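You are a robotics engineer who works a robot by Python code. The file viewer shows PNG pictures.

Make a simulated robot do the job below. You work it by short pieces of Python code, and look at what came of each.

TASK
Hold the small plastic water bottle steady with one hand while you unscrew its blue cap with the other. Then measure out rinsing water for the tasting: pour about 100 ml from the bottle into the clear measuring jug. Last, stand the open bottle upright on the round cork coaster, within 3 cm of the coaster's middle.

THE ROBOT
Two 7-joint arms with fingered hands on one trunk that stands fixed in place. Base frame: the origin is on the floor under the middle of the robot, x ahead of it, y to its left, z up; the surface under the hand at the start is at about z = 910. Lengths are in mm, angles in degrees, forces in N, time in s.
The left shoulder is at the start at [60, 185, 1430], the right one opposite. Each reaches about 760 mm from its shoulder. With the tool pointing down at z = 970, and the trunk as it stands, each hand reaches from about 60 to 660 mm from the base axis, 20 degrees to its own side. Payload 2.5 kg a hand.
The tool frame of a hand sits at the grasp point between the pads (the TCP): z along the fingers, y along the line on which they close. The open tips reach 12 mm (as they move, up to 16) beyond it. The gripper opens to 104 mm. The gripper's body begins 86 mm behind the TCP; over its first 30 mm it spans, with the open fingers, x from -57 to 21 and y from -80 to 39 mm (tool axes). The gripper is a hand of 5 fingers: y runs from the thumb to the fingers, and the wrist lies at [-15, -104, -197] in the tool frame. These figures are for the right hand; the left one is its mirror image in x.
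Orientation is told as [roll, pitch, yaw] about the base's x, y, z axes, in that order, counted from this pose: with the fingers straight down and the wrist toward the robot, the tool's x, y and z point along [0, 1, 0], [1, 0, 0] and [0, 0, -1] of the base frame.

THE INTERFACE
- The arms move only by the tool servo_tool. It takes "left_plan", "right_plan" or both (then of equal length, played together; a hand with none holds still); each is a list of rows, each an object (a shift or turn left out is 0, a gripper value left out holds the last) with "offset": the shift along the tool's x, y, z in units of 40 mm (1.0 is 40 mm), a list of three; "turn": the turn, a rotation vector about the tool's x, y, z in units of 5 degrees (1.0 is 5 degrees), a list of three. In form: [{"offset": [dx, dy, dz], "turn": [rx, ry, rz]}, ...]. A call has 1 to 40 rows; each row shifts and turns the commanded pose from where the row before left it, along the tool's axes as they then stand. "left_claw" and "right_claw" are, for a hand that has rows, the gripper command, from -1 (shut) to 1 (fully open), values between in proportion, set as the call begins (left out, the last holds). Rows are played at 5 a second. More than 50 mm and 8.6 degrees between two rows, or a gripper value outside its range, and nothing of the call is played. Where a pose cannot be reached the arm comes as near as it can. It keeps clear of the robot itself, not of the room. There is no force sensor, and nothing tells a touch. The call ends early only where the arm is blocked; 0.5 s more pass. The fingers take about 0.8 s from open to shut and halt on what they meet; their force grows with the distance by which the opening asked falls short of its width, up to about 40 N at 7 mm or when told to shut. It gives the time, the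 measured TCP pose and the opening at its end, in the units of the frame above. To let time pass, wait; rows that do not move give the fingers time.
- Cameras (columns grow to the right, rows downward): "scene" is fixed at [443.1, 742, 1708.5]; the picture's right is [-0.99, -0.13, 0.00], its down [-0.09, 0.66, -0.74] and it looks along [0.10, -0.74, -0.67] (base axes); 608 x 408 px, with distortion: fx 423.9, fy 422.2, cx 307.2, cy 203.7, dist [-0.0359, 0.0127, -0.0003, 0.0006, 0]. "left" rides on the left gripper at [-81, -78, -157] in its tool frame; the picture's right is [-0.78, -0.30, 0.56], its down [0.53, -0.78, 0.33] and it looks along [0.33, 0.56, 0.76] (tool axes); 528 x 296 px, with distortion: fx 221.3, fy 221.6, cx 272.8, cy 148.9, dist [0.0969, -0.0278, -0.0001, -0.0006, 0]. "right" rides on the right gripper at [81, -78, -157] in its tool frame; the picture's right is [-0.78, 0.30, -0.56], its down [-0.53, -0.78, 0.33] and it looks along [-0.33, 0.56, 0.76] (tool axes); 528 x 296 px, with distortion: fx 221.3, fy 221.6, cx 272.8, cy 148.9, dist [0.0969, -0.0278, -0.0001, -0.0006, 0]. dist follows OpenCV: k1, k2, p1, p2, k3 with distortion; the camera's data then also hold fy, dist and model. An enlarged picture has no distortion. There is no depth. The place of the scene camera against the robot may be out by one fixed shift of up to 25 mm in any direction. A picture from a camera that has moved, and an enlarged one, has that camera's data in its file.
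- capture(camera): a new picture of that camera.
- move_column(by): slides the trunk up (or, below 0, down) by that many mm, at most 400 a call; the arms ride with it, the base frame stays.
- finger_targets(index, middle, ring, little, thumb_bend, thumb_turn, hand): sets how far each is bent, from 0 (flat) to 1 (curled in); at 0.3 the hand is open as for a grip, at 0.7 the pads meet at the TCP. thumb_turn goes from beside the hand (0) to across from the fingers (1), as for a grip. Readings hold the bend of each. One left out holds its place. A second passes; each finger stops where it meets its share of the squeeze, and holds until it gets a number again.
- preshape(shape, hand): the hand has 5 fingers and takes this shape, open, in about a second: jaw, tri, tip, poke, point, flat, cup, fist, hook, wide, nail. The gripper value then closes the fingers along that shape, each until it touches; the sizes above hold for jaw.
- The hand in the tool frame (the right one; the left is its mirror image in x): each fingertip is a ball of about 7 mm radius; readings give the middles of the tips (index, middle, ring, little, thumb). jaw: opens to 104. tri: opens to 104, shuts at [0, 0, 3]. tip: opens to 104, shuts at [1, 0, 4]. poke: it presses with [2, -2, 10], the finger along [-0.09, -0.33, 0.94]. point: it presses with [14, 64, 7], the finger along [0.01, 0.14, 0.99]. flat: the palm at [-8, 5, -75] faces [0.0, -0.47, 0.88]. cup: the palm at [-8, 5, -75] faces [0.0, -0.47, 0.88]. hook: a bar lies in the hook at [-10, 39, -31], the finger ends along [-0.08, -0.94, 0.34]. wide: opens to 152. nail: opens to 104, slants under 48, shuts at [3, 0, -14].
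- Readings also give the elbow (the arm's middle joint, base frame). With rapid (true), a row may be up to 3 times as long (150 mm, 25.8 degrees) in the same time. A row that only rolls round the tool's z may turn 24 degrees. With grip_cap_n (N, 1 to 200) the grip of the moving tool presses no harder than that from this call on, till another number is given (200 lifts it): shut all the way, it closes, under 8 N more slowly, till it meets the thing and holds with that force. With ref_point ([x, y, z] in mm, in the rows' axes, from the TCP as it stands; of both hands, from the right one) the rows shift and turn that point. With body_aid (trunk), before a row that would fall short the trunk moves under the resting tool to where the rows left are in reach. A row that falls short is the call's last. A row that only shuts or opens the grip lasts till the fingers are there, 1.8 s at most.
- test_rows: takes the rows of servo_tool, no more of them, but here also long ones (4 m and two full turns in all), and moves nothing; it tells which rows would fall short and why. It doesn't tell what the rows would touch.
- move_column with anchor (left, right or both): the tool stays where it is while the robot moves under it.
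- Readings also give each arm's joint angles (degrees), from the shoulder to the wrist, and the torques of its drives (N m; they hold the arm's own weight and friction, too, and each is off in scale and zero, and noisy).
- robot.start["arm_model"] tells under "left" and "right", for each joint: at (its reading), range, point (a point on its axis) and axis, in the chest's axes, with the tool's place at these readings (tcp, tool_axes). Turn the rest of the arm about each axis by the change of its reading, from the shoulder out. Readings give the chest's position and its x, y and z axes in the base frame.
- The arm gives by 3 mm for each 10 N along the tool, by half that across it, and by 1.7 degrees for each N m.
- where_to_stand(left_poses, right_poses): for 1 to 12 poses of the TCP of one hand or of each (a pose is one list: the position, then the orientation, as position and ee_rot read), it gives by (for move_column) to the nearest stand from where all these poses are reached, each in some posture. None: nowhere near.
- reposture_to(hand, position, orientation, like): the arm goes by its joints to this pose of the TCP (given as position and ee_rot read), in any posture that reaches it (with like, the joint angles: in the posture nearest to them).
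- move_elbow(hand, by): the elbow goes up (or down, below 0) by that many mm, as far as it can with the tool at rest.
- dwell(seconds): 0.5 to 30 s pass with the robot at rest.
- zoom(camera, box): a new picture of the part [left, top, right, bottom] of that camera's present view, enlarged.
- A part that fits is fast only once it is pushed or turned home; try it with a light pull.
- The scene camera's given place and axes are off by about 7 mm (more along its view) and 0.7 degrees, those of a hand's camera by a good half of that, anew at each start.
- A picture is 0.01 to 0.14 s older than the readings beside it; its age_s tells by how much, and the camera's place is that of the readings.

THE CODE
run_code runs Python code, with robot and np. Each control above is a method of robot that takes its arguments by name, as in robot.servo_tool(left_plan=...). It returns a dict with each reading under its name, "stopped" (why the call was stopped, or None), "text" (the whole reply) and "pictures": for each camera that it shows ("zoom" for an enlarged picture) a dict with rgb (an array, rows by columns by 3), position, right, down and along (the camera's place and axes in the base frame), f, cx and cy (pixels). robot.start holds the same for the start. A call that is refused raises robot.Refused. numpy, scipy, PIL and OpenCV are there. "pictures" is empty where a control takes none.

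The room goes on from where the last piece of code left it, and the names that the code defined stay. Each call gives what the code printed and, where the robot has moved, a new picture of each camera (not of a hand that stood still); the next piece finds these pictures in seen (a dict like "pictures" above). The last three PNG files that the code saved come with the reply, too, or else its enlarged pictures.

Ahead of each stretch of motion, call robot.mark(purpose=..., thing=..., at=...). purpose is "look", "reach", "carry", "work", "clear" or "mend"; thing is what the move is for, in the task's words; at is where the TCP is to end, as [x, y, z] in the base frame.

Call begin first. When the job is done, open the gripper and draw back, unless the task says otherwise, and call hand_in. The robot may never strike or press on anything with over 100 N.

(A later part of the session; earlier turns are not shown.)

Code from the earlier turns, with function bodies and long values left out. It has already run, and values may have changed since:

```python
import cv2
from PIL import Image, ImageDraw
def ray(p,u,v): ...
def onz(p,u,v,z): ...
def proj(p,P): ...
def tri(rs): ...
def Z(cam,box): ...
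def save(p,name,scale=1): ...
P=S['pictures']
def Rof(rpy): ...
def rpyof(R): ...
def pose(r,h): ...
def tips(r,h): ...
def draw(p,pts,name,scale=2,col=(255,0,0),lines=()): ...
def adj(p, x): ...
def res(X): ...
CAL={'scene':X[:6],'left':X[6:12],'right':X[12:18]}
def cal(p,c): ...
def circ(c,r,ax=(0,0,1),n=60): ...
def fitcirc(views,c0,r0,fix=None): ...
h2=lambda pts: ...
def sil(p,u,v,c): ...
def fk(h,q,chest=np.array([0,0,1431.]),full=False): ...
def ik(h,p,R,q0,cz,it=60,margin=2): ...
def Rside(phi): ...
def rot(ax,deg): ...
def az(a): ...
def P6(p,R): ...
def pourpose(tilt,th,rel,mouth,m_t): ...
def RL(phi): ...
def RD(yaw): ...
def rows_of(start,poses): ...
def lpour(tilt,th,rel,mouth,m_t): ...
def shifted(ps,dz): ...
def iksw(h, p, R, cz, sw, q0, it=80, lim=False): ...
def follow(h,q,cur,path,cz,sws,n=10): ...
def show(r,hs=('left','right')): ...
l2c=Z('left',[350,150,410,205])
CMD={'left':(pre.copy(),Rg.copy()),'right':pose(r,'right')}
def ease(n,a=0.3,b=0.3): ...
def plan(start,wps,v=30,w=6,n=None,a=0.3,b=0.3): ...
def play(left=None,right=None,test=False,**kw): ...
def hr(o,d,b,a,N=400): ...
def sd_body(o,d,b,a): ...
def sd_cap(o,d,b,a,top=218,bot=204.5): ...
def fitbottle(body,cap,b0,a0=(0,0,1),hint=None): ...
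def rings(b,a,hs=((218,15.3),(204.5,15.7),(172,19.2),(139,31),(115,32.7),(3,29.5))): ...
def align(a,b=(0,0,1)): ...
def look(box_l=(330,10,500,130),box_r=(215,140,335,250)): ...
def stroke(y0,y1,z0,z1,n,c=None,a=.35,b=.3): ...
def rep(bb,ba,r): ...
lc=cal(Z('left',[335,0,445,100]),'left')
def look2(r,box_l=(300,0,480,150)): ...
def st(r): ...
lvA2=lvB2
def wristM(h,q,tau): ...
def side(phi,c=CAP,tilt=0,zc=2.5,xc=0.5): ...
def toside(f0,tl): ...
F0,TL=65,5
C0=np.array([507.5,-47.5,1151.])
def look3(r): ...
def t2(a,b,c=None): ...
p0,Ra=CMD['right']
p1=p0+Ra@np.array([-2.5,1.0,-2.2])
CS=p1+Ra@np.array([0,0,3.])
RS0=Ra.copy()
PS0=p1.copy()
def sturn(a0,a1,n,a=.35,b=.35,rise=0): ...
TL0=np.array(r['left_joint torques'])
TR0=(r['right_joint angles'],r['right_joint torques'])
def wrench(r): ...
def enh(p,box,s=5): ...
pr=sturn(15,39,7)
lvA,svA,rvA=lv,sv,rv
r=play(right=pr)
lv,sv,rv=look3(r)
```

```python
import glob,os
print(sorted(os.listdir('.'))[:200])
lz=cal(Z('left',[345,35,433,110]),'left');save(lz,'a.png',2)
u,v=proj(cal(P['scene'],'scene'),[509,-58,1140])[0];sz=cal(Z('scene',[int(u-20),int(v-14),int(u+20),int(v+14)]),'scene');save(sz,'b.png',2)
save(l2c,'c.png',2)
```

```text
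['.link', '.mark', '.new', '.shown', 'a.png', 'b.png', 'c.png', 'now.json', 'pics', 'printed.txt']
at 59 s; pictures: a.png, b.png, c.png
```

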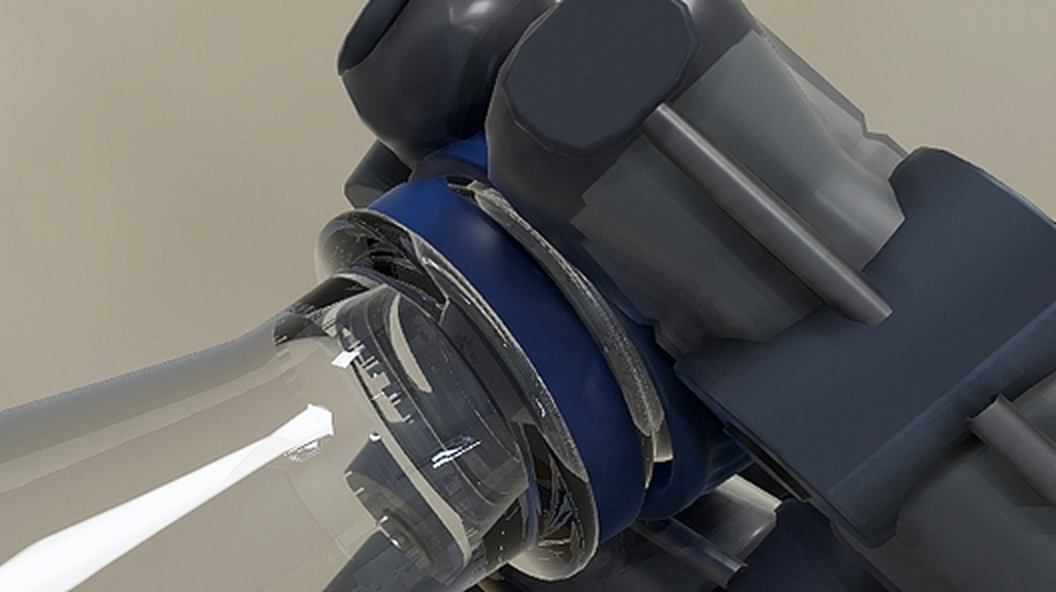

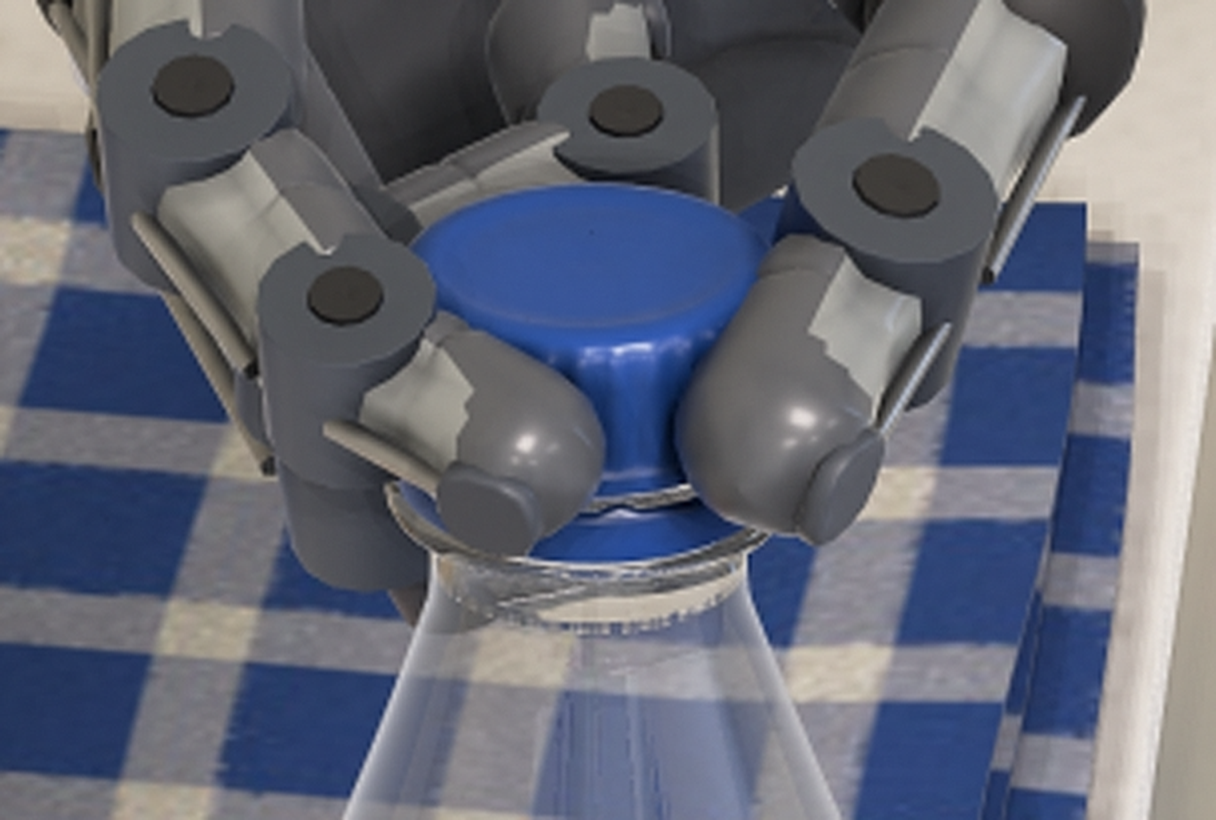

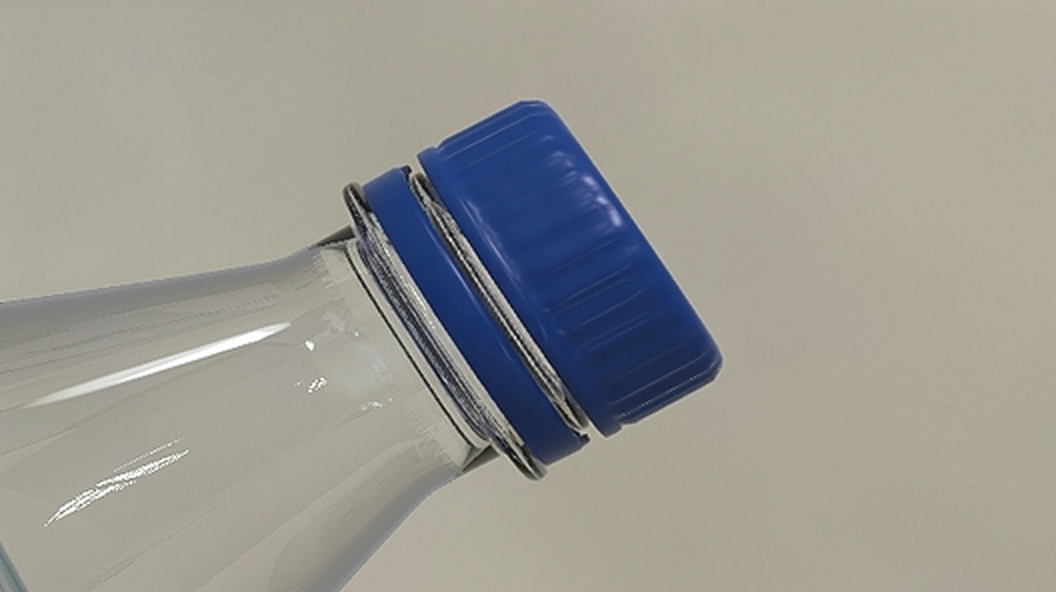

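```python
pR,RR=pose(r,'right')
k,e=tri([ray(sz,*h2([(592,258)])[0]),ray(rv,*h2([(532,290)])[0])]);print('cap top',k.round(1),(RR.T@(k-pR)).round(1),e)
rzA=Z('right',[255,155,305,205]);szA=sz
PS0,RS0=CMD['right'];CS=PS0+RS0@np.array([0,1,-13.])
pr=sturn(0,15,4,.3,.3)
t=play(right=pr,test=True)
r=play(right=pr);st(r);wrench(r)
rz=Z('right',[255,155,305,205]);sz=cal(Z('scene',[int(u-20),int(v-14),int(u+20),int(v+14)]),'scene')
save(np.hstack([rzA['rgb'],rz['rgb']]),'a.png',1.3);save(np.hstack([szA['rgb'],sz['rgb']]),'b.png',1.2)
save(np.hstack([enh(rzA,(150,40,400,280),3),enh(rz,(150,40,400,280),3)]),'c.png')
```

```text
cap top [ 511.3  -66.2 1150.5] [  5.8  -1.3 -15.9] [1.0, 1.0]
4 rows: every row is in reach
right fingertips at the last pose, as now bent (base frame): [[513.0, -48.0, 1144.0], [534.0, -109.0, 1139.0], [535.0, -115.0, 1123.0], [537.0, -121.0, 1112.0], [496.0, -58.0, 1145.0]]
right err [0.7 1.  0.5] [-0.2 -0.  -0.6]
t 59.9 stopped None chest [0.2, 0.2, 1299.1]
right [506.0, -53.1, 1142.8] [84.8, 0.1, 28.4] w 17.6 q [86.2, 36.0, -122.4, 58.0, -152.1, -64.8, -35.2] el [286.7, -329.4, 1274.9]
 Rtips [[1.2, 7.4, 0.4], [-9.2, -2.2, -63.2], [1.8, -11.0, 0.1]] 
 Ltips [[-7.4, 19.5, 1.6], [10.8, 12.4, 0.1], [27.7, 19.4, -0.4], [43.4, 25.3, -12.3], [-0.1, -16.8, 0.5]] 31.7 [531.3, -79.9, 1026.7] [-87.6, -6.5, 40.7] 
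 tq [9.8, 2.05, 3.32, -2.87, 0.99, -0.84, 0.1] [8.52, -2.7, 2.34, 6.49, -0.79, 0.74, 0.67]
on bottle F,Tz [ 1.2  -4.43  0.31  0.44]
right dM tool [ 0.47  0.41 -0.25]
at 60 s; pictures: scene, right, a.png, b.png, c.png
```

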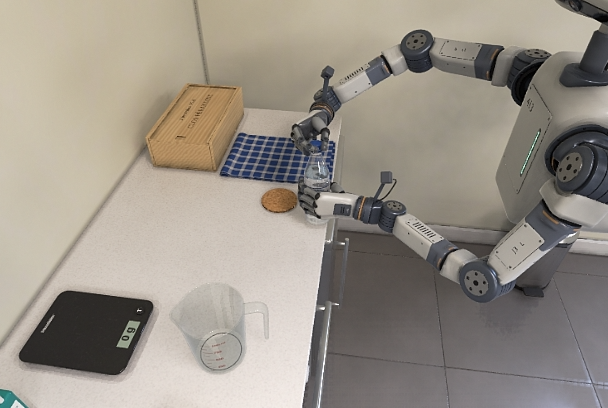

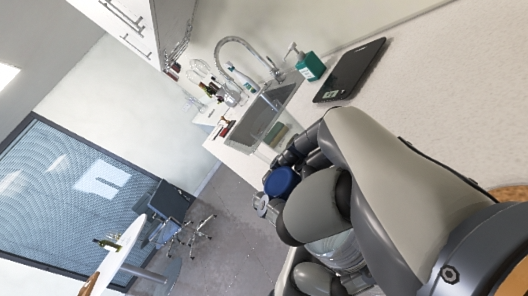

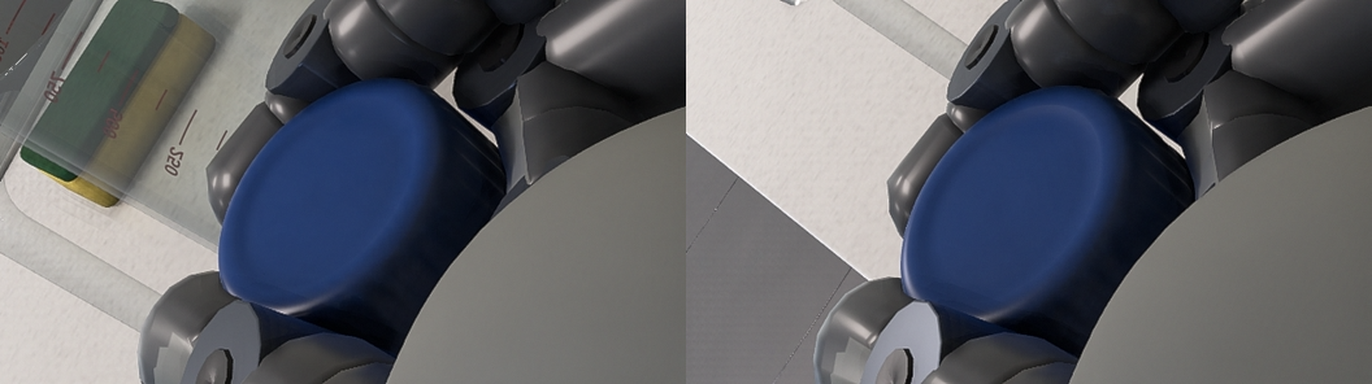

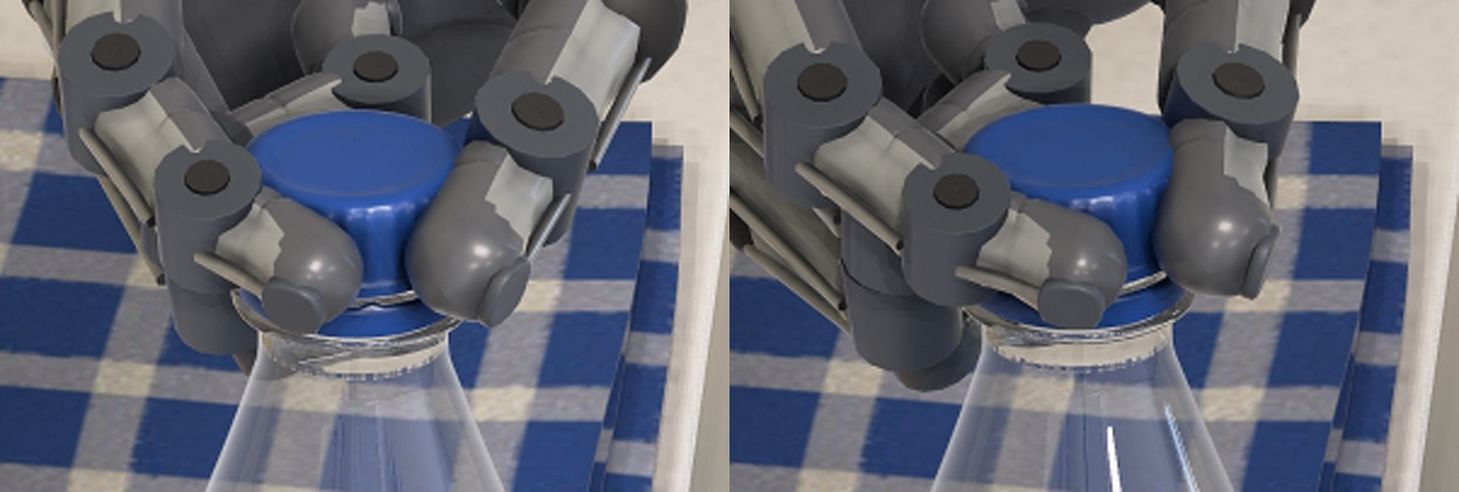

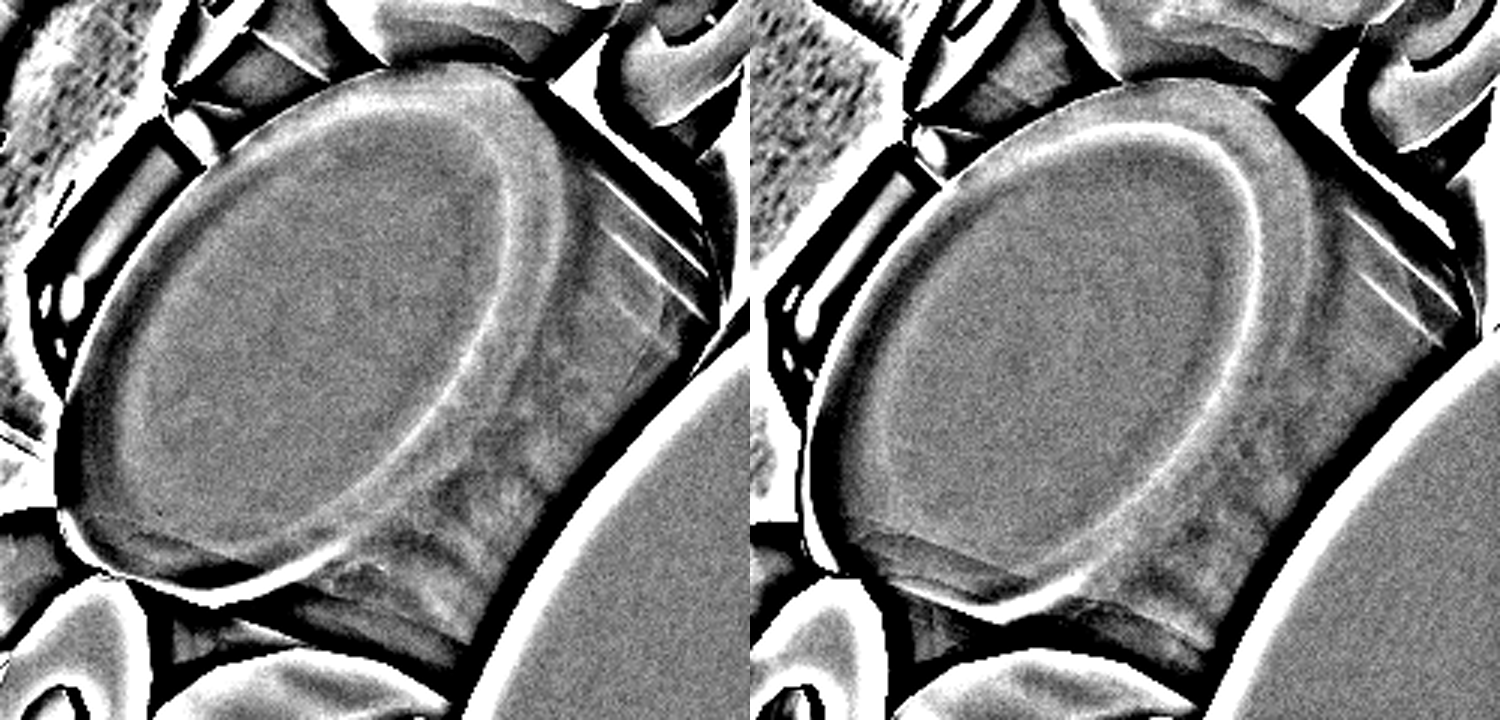

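```python
fs=sorted(os.listdir('pics'));print(len(fs),fs[-12:])
lz2=cal(Z('left',[345,35,433,110]),'left');save(lz2,'a.png',2)
def prof_plot(p,a,b,w=6):
    a=np.array(a,float)/2;b=np.array(b,float)/2;n=int(np.linalg.norm(b-a)*4);d=(b-a)/np.linalg.norm(b-a);nn=np.array([-d[1],d[0]])
    im=p['rgb'].astype(np.float32);bl=(im[...,2]-im[...,0])/(im.sum(2)+1)
    out=0
    for k in np.linspace(-w/2,w/2,7):
        q=a+np.outer(np.linspace(0,1,n),b-a)+k*nn;out=out+cv2.remap(bl,q[:,0:1].astype(np.float32),q[:,1:2].astype(np.float32),cv2.INTER_LINEAR)[:,0]
    out/=7;th=0.5*np.percentile(out,85);e=np.where(np.diff((out>th).astype(int))!=0)[0]/4
    return e
for nm,p,a,b in [('t6',l2c,(430,355),(560,280)),('t24',lc,(390,390),(510,280)),('t59',lz,(500,385),(640,290))]:
    e=prof_plot(p,a,b);print(nm,e,np.diff(e),(e[2]-e[1])/(e[1]-e[0]) if len(e)>2 else None)
```

```text
316 ['156_zoom.json', '156_zoom.png', '159_zoom.json', '159_zoom.png', '160_zoom.json', '160_zoom.png', '161_left.json', '161_left.png', '161_right.json', '161_right.png', '161_scene.json', '161_scene.png']
t6 [13.25 36.25 47.  ] [23.   10.75] 0.4673913043478261
t24 [12.75 45.5  61.25] [32.75 15.75] 0.48091603053435117
t59 [19.   51.75 74.25 76.75] [32.75 22.5   2.5 ] 0.6870229007633588
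at 60 s; pictures: a.png
```

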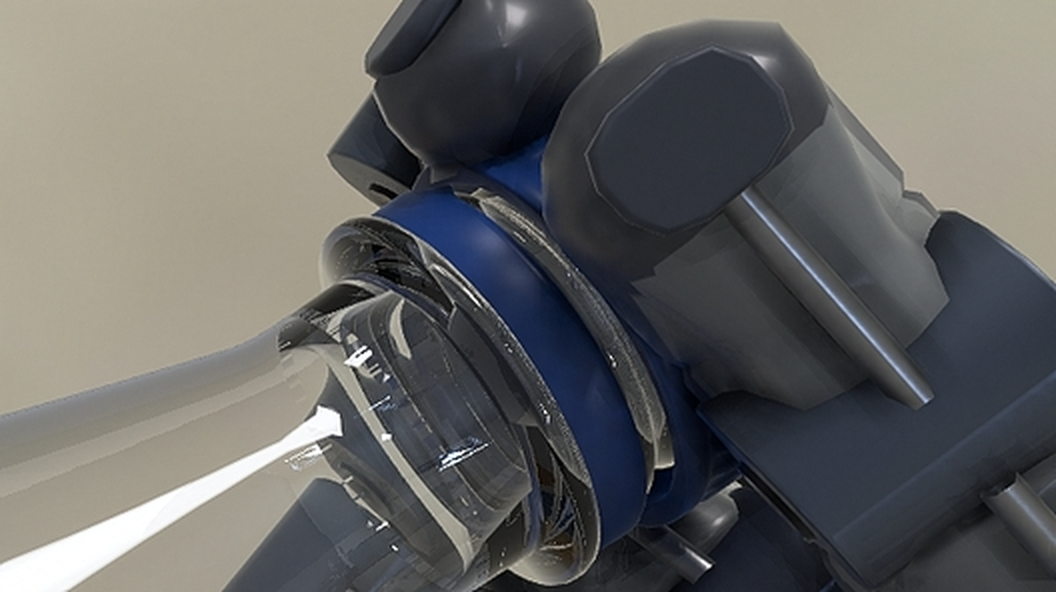

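```python
import json
lb=Z('left',[200,80,340,230])
L_=[f for f in fs if f.endswith('left.png')];print(L_)
ims=[np.array(Image.open('pics/'+f).convert('RGB'))[90:290,150:340] for f in L_[-5:]]
save(np.hstack(ims),'a.png',1.6)
save(np.hstack([lvA2['rgb'],lb['rgb']]),'b.png',1.4)
lb2=Z('left',[215,170,305,240]);save(lb2,'c.png',2)
```

```text
['000_left.png', '001_left.png', '026_left.png', '030_left.png', '033_left.png', '040_left.png', '044_left.png', '051_left.png', '057_left.png', '063_left.png', '068_left.png', '074_left.png', '080_left.png', '085_left.png', '090_left.png', '099_left.png', '105_left.png', '111_left.png', '117_left.png', '124_left.png', '131_left.png', '137_left.png', '147_left.png', '153_left.png', '161_left.png']
at 60 s; pictures: a.png, b.png, c.png
```

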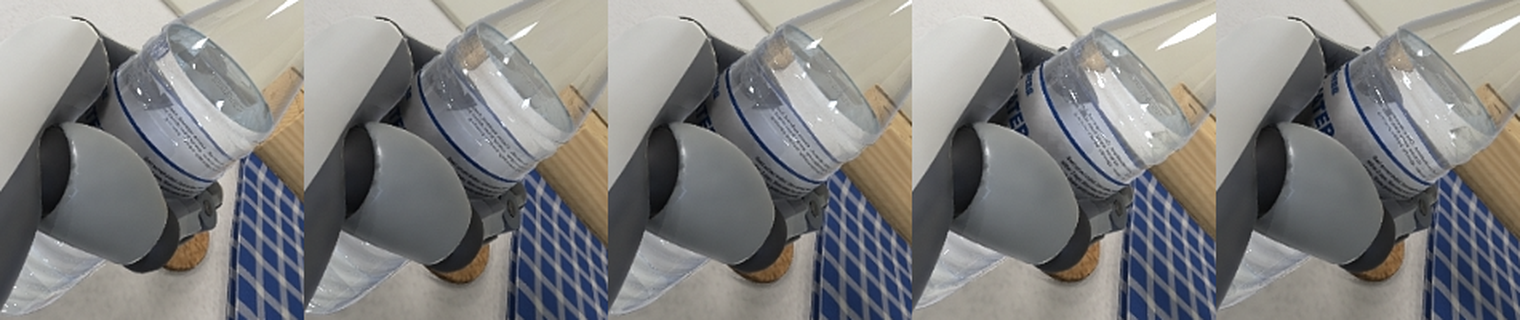

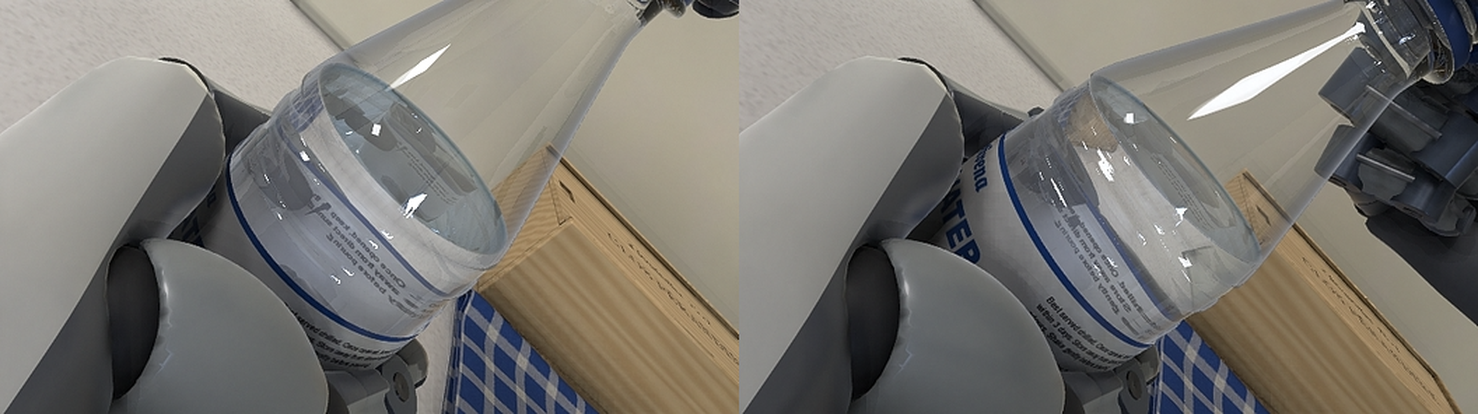

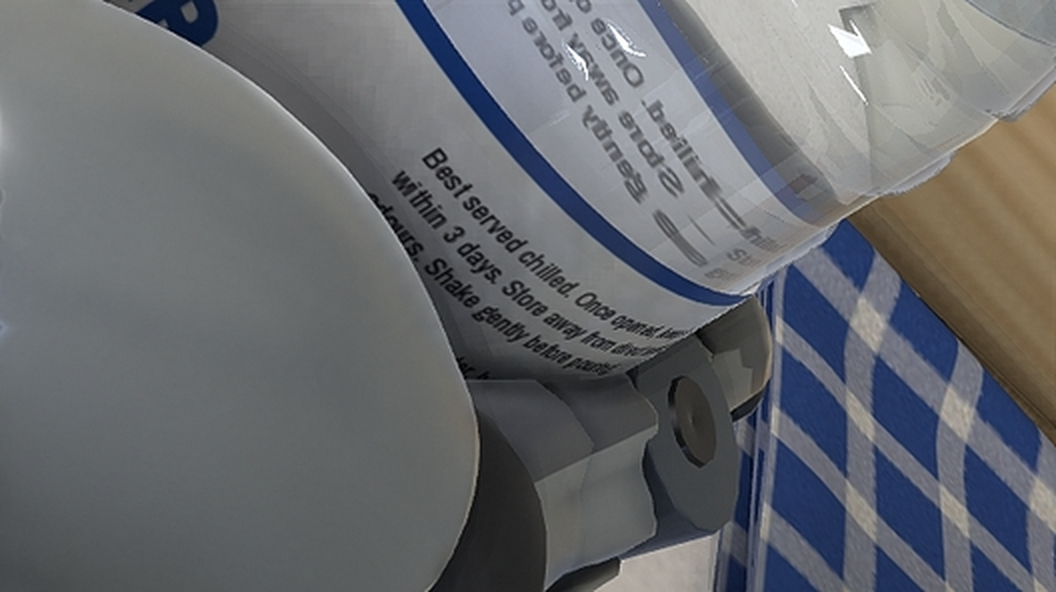

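```python
def loadpic(n):
    j=json.load(open(f'pics/{n}.json'));p={k:(np.array(v) if isinstance(v,list) else v) for k,v in j.items()};p['rgb']=np.array(Image.open(f'pics/{n}.png').convert('RGB'));return p
print(json.load(open('pics/161_left.json')))
def toolcam(p):
    q=dict(p);q['position']=np.array([-81,-78,-157.]);M=np.array([[-0.7752,-0.2956,0.5582],[0.5352,-0.7769,0.3318],[0.3355,0.5559,0.7605]])
    q['right'],q['down'],q['along']=M;return adj(q,CAL['left'])
def bluemask(im,th=0.22):
    f=im.astype(np.float32);return (f[...,2]-f[...,0])/(f.sum(2)+1)>th
ims=[]
for n in ['131_left','137_left','147_left','153_left','161_left']:
    p=toolcam(loadpic(n));ims.append(cv2.resize(p['rgb'][130:235,205:310],None,fx=4,fy=4,interpolation=cv2.INTER_CUBIC))
save(np.vstack([np.hstack(ims[:3]),np.hstack(ims[2:])]),'a.png')
```

```text
{'position': [364.7, -19.4, 1102.9], 'right': [0.0959, -0.694, 0.7136], 'down': [-0.3372, -0.6971, -0.6327], 'along': [0.9365, -0.1799, -0.3008], 'f': 221.3, 'cx': 272.8, 'cy': 148.9, 'fy': 221.6, 'dist': [0.0969, -0.0278, -0.0001, -0.0006, 0], 'model': 'radial', 'age_s': 0.038}
at 60 s; pictures: a.png
```

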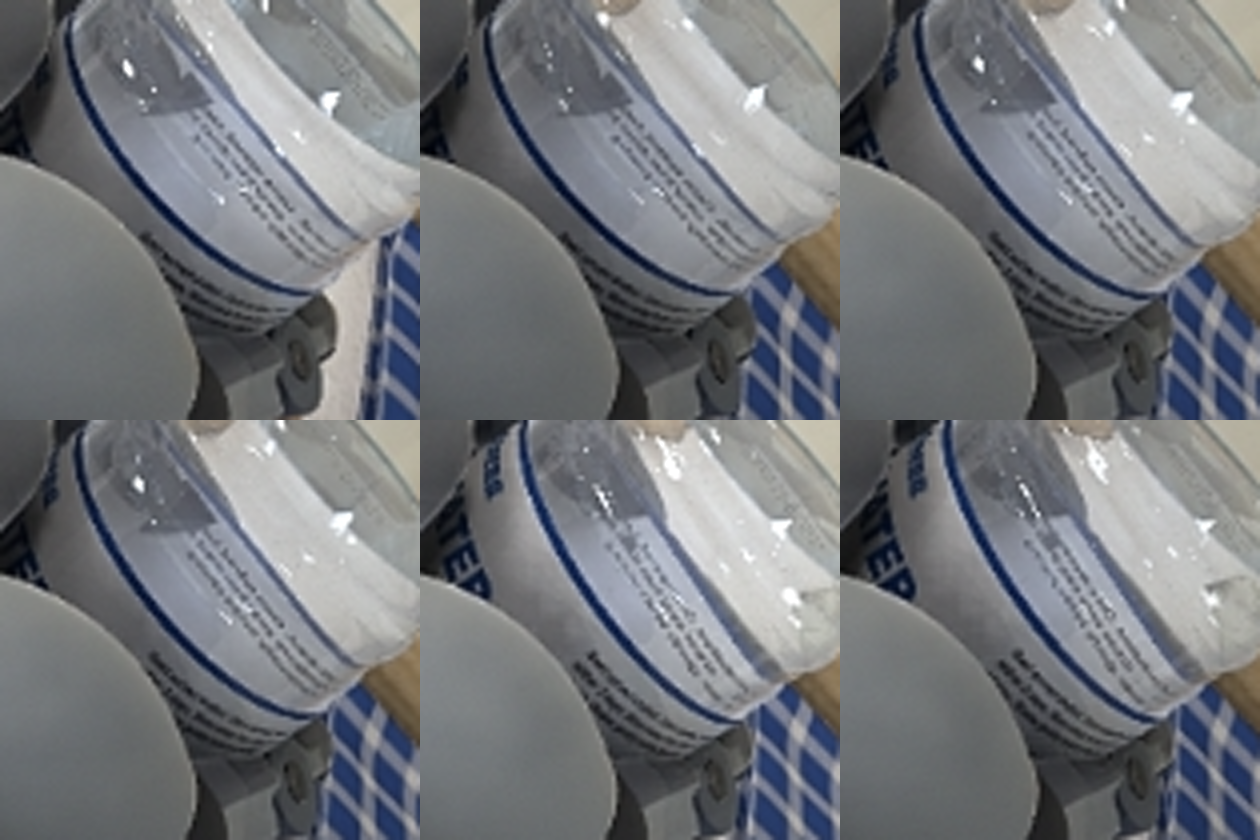

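```python
for i in range(4):
    c=robot.capture(camera='right');print({k:c[k] for k in c if 'torque' in k or k=='t'})
print(c['text'])
```

```text
{}
{}
{}
{}
taken
at 60 s; pictures: none, as the robot has not moved
```

```python
rL=r
r=play(right=[CMD['right']]*2,right_claw=0.05);st(r)
TL0=np.array(r['left_joint torques']);TR0=(r['right_joint angles'],r['right_joint torques']);wrench(rL)
lz=cal(Z('left',[330,5,440,100]),'left');save(lz,'a.png',2)
u,v=proj(cal(P['scene'],'scene'),[507,-50,1140])[0];sz=cal(Z('scene',[int(u-36),int(v-26),int(u+36),int(v+24)]),'scene');save(sz,'b.png',2)
rz=cal(Z('right',[230,140,320,230]),'right');save(rz,'c.png',2)
```

```text
right err [ 0.1  0.2 -0.2] [ 0.1 -0.   0.2]
t 61.6 stopped None chest [0.2, 0.2, 1299.1]
right [505.4, -53.9, 1142.1] [85.1, -0.1, 29.2] w 55.7 q [85.6, 35.3, -122.1, 56.7, -152.3, -66.1, -34.8] el [288.0, -324.1, 1270.5]
 Rtips [[0.7, 34.6, 3.9], [-9.3, -4.9, -48.8], [0.2, -34.6, 2.9]] 
 Ltips [[-6.8, 21.6, 1.6], [10.8, 12.4, 0.1], [27.7, 19.4, -0.4], [43.0, 22.9, -12.6], [-1.1, -15.8, 0.4]] 32.0 [531.4, -78.6, 1027.0] [-89.0, -5.8, 39.9] 
 tq [9.49, -0.53, 2.99, -1.36, 0.9, -0.37, -0.01] [8.76, -3.24, 1.5, 6.58, -1.12, 0.39, -0.06]
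on bottle F,Tz [ 1.8  -5.34  0.13  0.64]
right dM tool [ 0.34  0.32 -0.1 ]
at 62 s; pictures: scene, right, a.png, b.png, c.png
```

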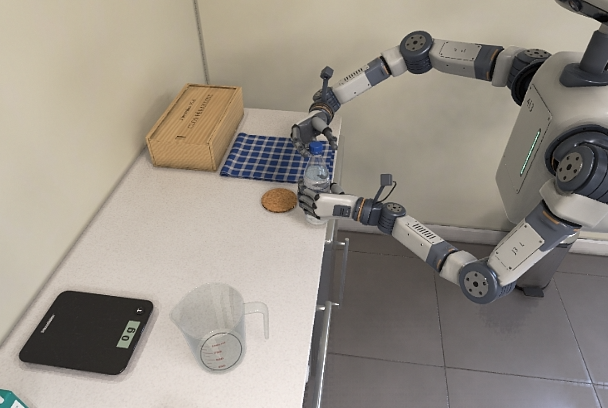

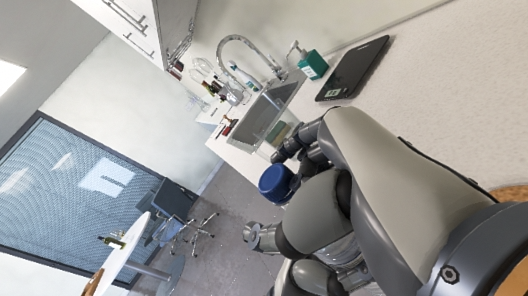

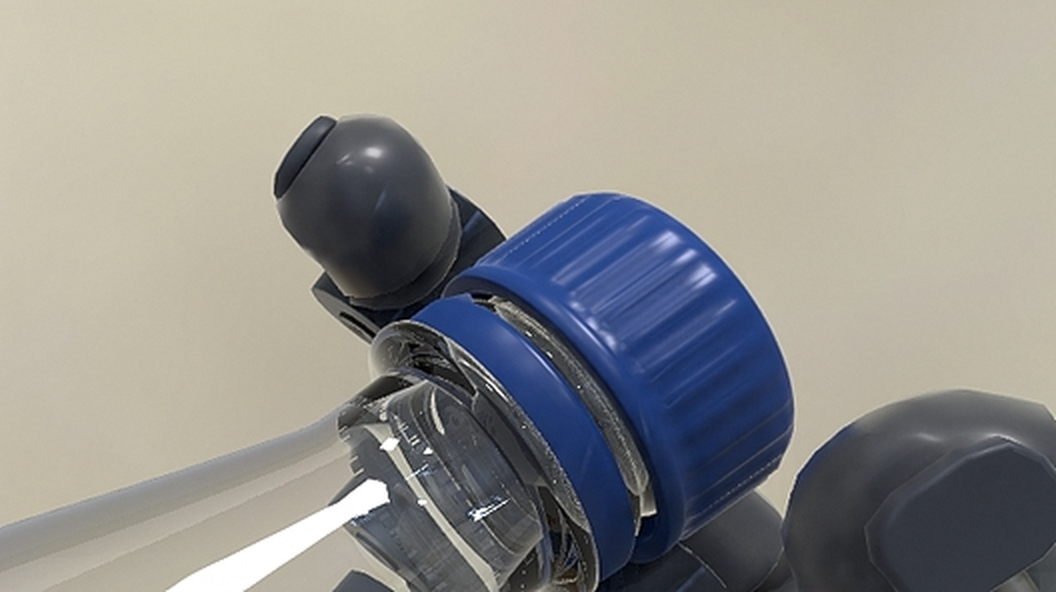

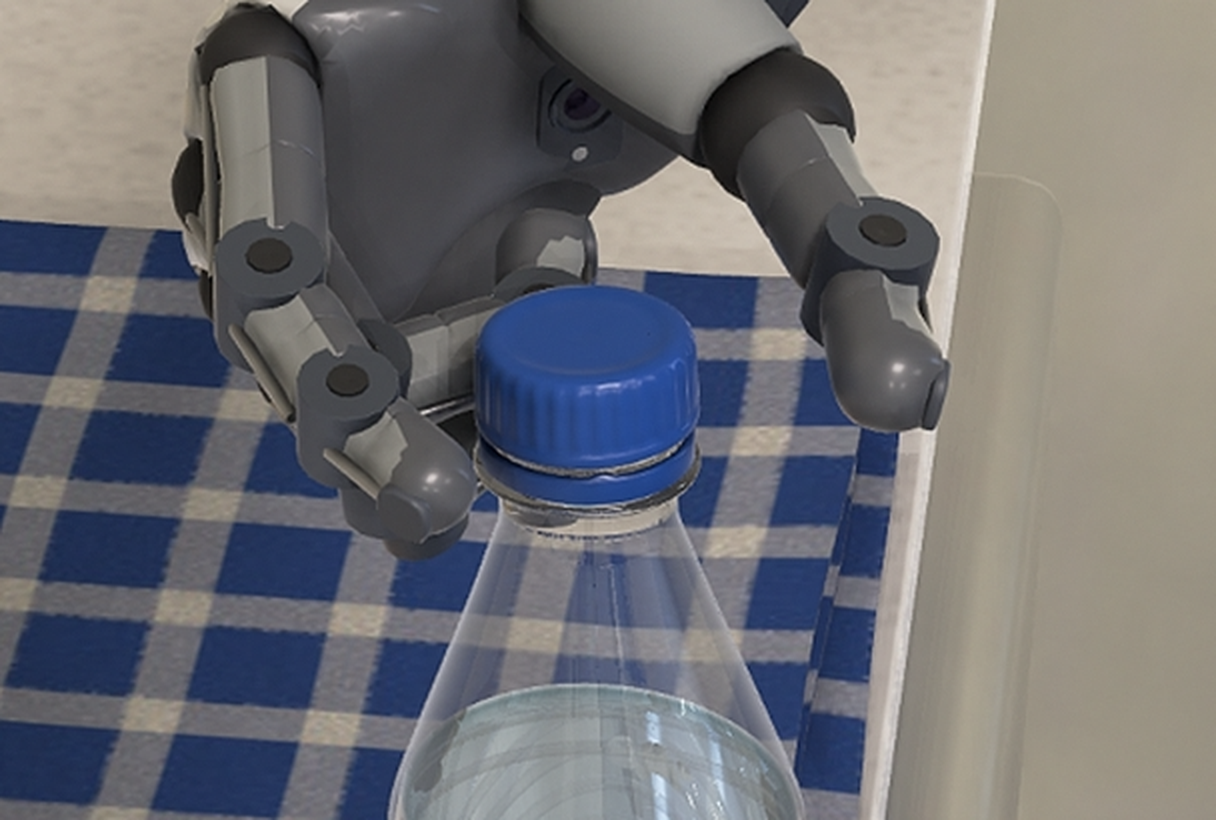

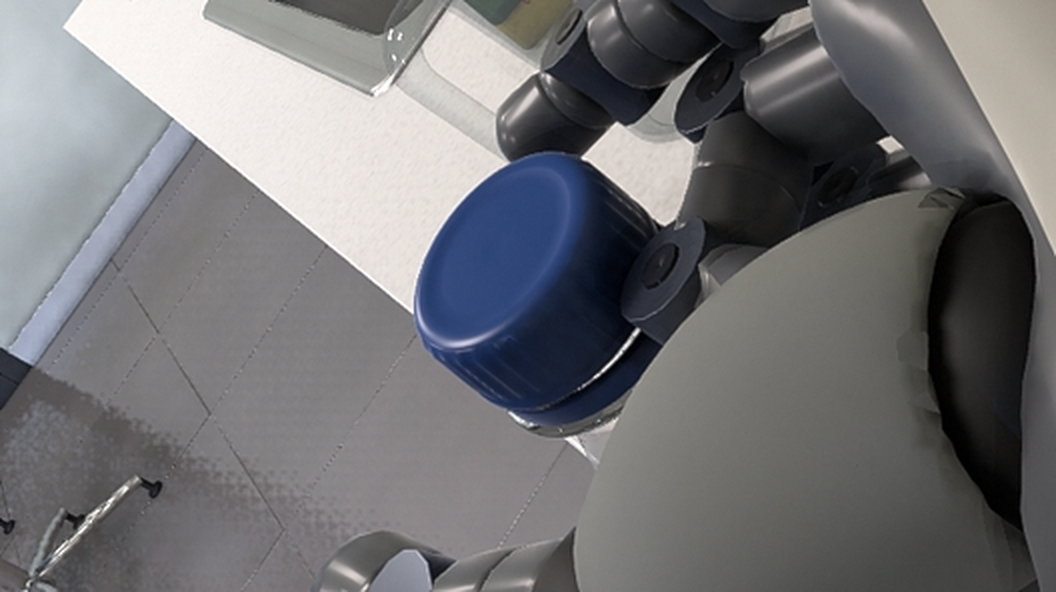

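```python
zs=[f[:-4] for f in sorted(os.listdir('pics')) if f.endswith('zoom.png')]
for n in zs:
    j=json.load(open(f'pics/{n}.json'))
    if 300<j['position'][0]<400 and j['position'][2]<1200 and j['position'][1]>-60 and j['f']>600: print(n,j['position'],j['f'],round(j['cx']),round(j['cy']))
def strip(p,c,d,L=170,Wd=60,k=4):
    d=np.array(d,float);d/=np.linalg.norm(d);nn=np.array([-d[1],d[0]])
    s,w=np.meshgrid(np.linspace(-L/2,L/2,int(L*k)),np.linspace(-Wd/2,Wd/2,int(Wd*k)))
    q=np.array(c)+s[...,None]*d+w[...,None]*nn
    return cv2.remap(p['rgb'],q[...,0].astype(np.float32),q[...,1].astype(np.float32),cv2.INTER_CUBIC)
save(np.vstack([strip(l2c,(255,153),(0.87,-.5)),strip(lc,(237,162),(0.76,-.65)),strip(lz,(292,196),(0.83,-.56))]),'a.png',1.5)
```

```text
078_zoom [353.7, 1.2, 1122.1] 681.1 -81 440
154_zoom [366.0, -18.2, 1103.5] 897.0 -190 447
162_zoom [364.7, -19.4, 1102.9] 897.0 -190 447
164_zoom [364.7, -19.4, 1102.9] 954.2 318 -90
170_zoom [365.3, -13.9, 1101.0] 714.8 -84 447
at 62 s; pictures: a.png
```

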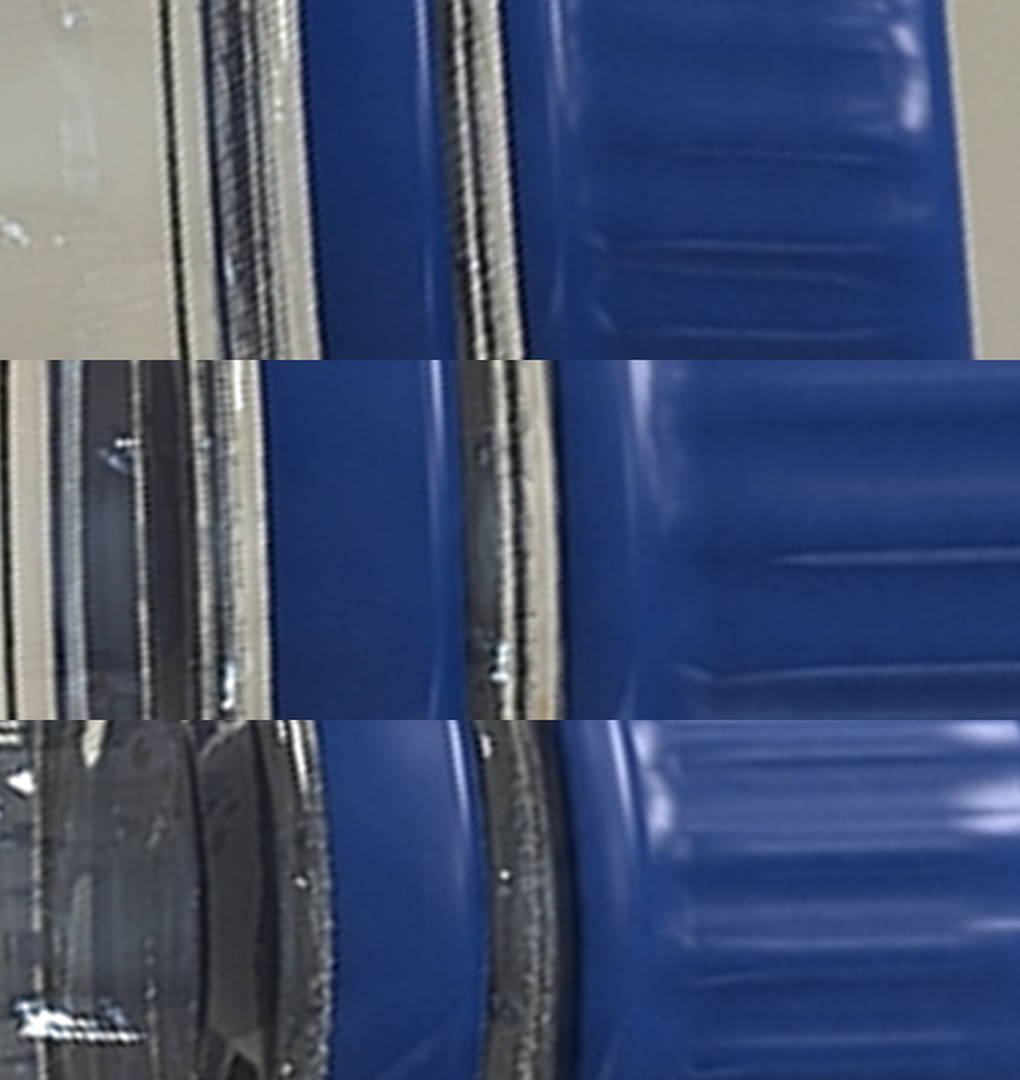

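```python
lv=cal(Z('left',[140,0,470,296]),'left')
u,v=proj(cal(P['scene'],'scene'),[505,-45,1050])[0];sv=cal(Z('scene',[int(u-60),int(v-50),int(u+60),int(v+45)]),'scene')
pR,RR=pose(r,'right')
k,e=tri([ray(sz,*h2([(586,334)])[0]),ray(rz,*h2([(503,252)])[0])]);print('cap top',k.round(1),(RR.T@(k-pR)).round(1),e)
save(lv,'a.png',2);save(sv,'b.png',2)
```

```text
cap top [ 513.8  -59.1 1151.3] [ 8.5  4.8 -9.4] [0.5, 0.5]
at 62 s; pictures: a.png, b.png
```

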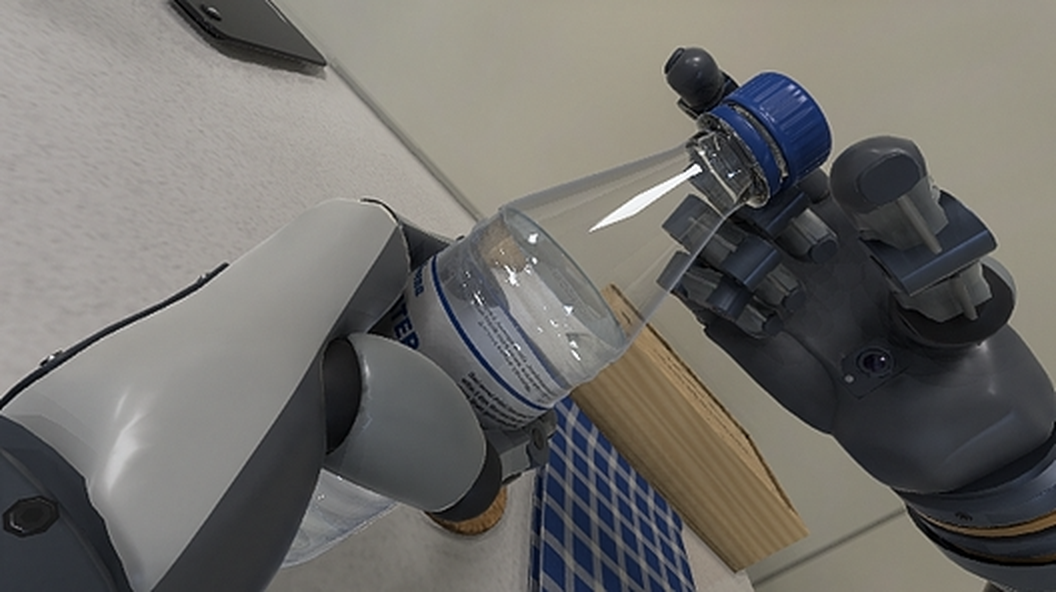

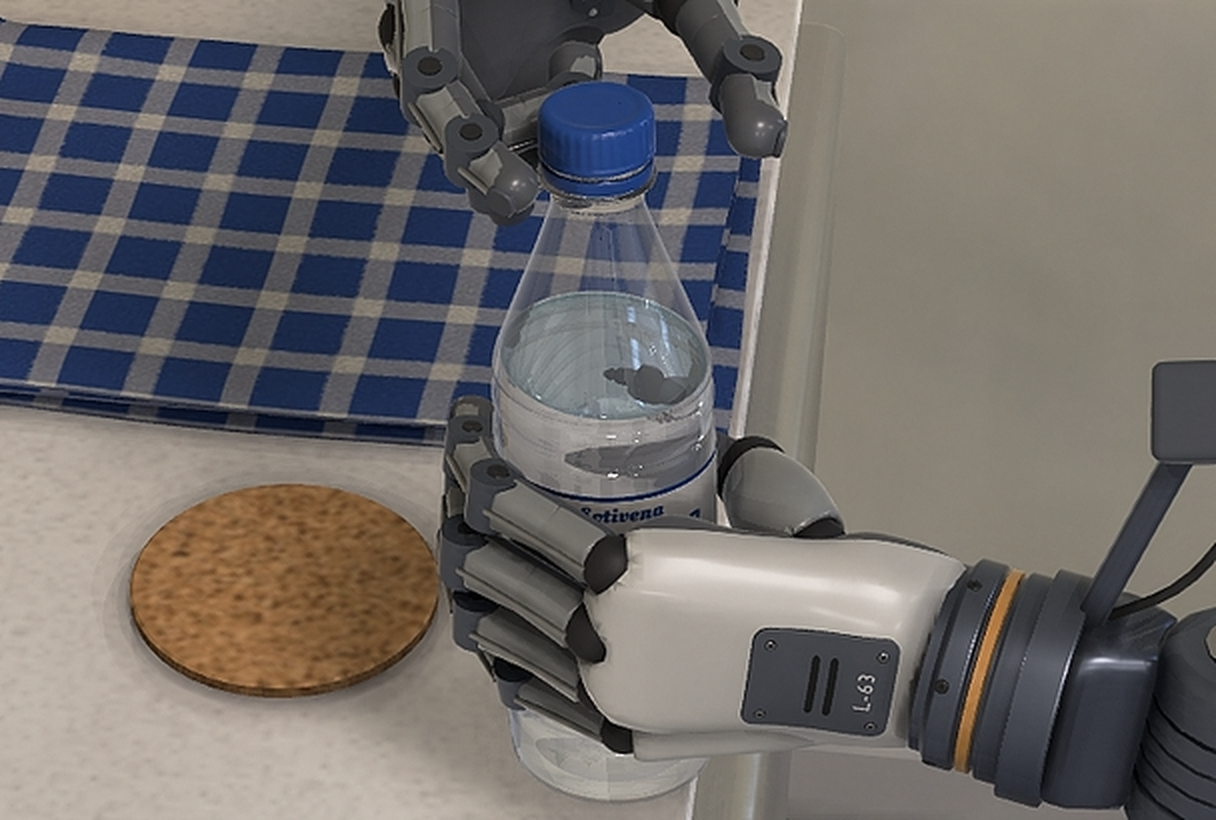

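```python
body=[(lv,h2([(675,150),(600,177),(505,205),(435,253),(725,215),(680,280),(625,350),(575,390),(390,507),(320,555)])),
 (sv,h2([(548,210),(520,280),(494,360),(494,430),(648,212),(680,280),(712,360),(717,440),(512,720),(610,800),(545,782),(675,785)]))]
cap=[(lv,h2([(738,90),(770,72),(812,95),(831,140),(805,177)])),(sv,h2([(539,125),(655,125),(597,82),(555,93),(640,93)])),(rz,h2([(415,300),(460,205),(555,152),(610,180),(460,380)]))]
bb,ba=fitbottle(body,cap,[503,-40,932]);rep(bb,ba,r)
draw(sv,[],'b.png',2,lines=rings(bb,ba));draw(lv,[],'a.png',2,lines=rings(bb,ba))
for f0 in (85,70,60):
    pr=plan(CMD['right'],[side(f,C0-[0,0,7],TL,zc=3) for f in np.linspace(112,f0,5)],w=7)+[side(f,C0-[0,0,7],TL,zc=3) for f in np.linspace(f0,125,10)]
    print(f0,len(pr),robot.test_rows(right_plan=rows_of(CMD['right'],pr))['text'].split('\n')[0])
```

```text
res [-1.3 -2.4 -0.8 -0.5 -2.3 -1.6 -2.3 -2.1 -3.  -2.2 -0.8 -0.6 -0.9 -1.5
 -0.5 -0.6 -0.3 -0.6 -2.3 -4.1 -3.9 -3.8 -0.1 -0.1  0.4 -0.3 -0.5 -1.3
  0.4  0.8  0.1  0.5 -0.6 -0.1  0.   0.4 -0.3]
base [500.3 -36.7 934.7] axis [ 0.063 -0.094  0.994] tilt 6.5 top [ 514.   -57.3 1151.3]
in tool: base [ 93.1  -6.3 -50.5] axis [-0.992  0.088  0.096] h88 [  5.8   1.4 -42.1]
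85 17 every row is in reach
70 19 every row is in reach
60 21 every row is in reach
at 62 s; pictures: scene, b.png, a.png
```

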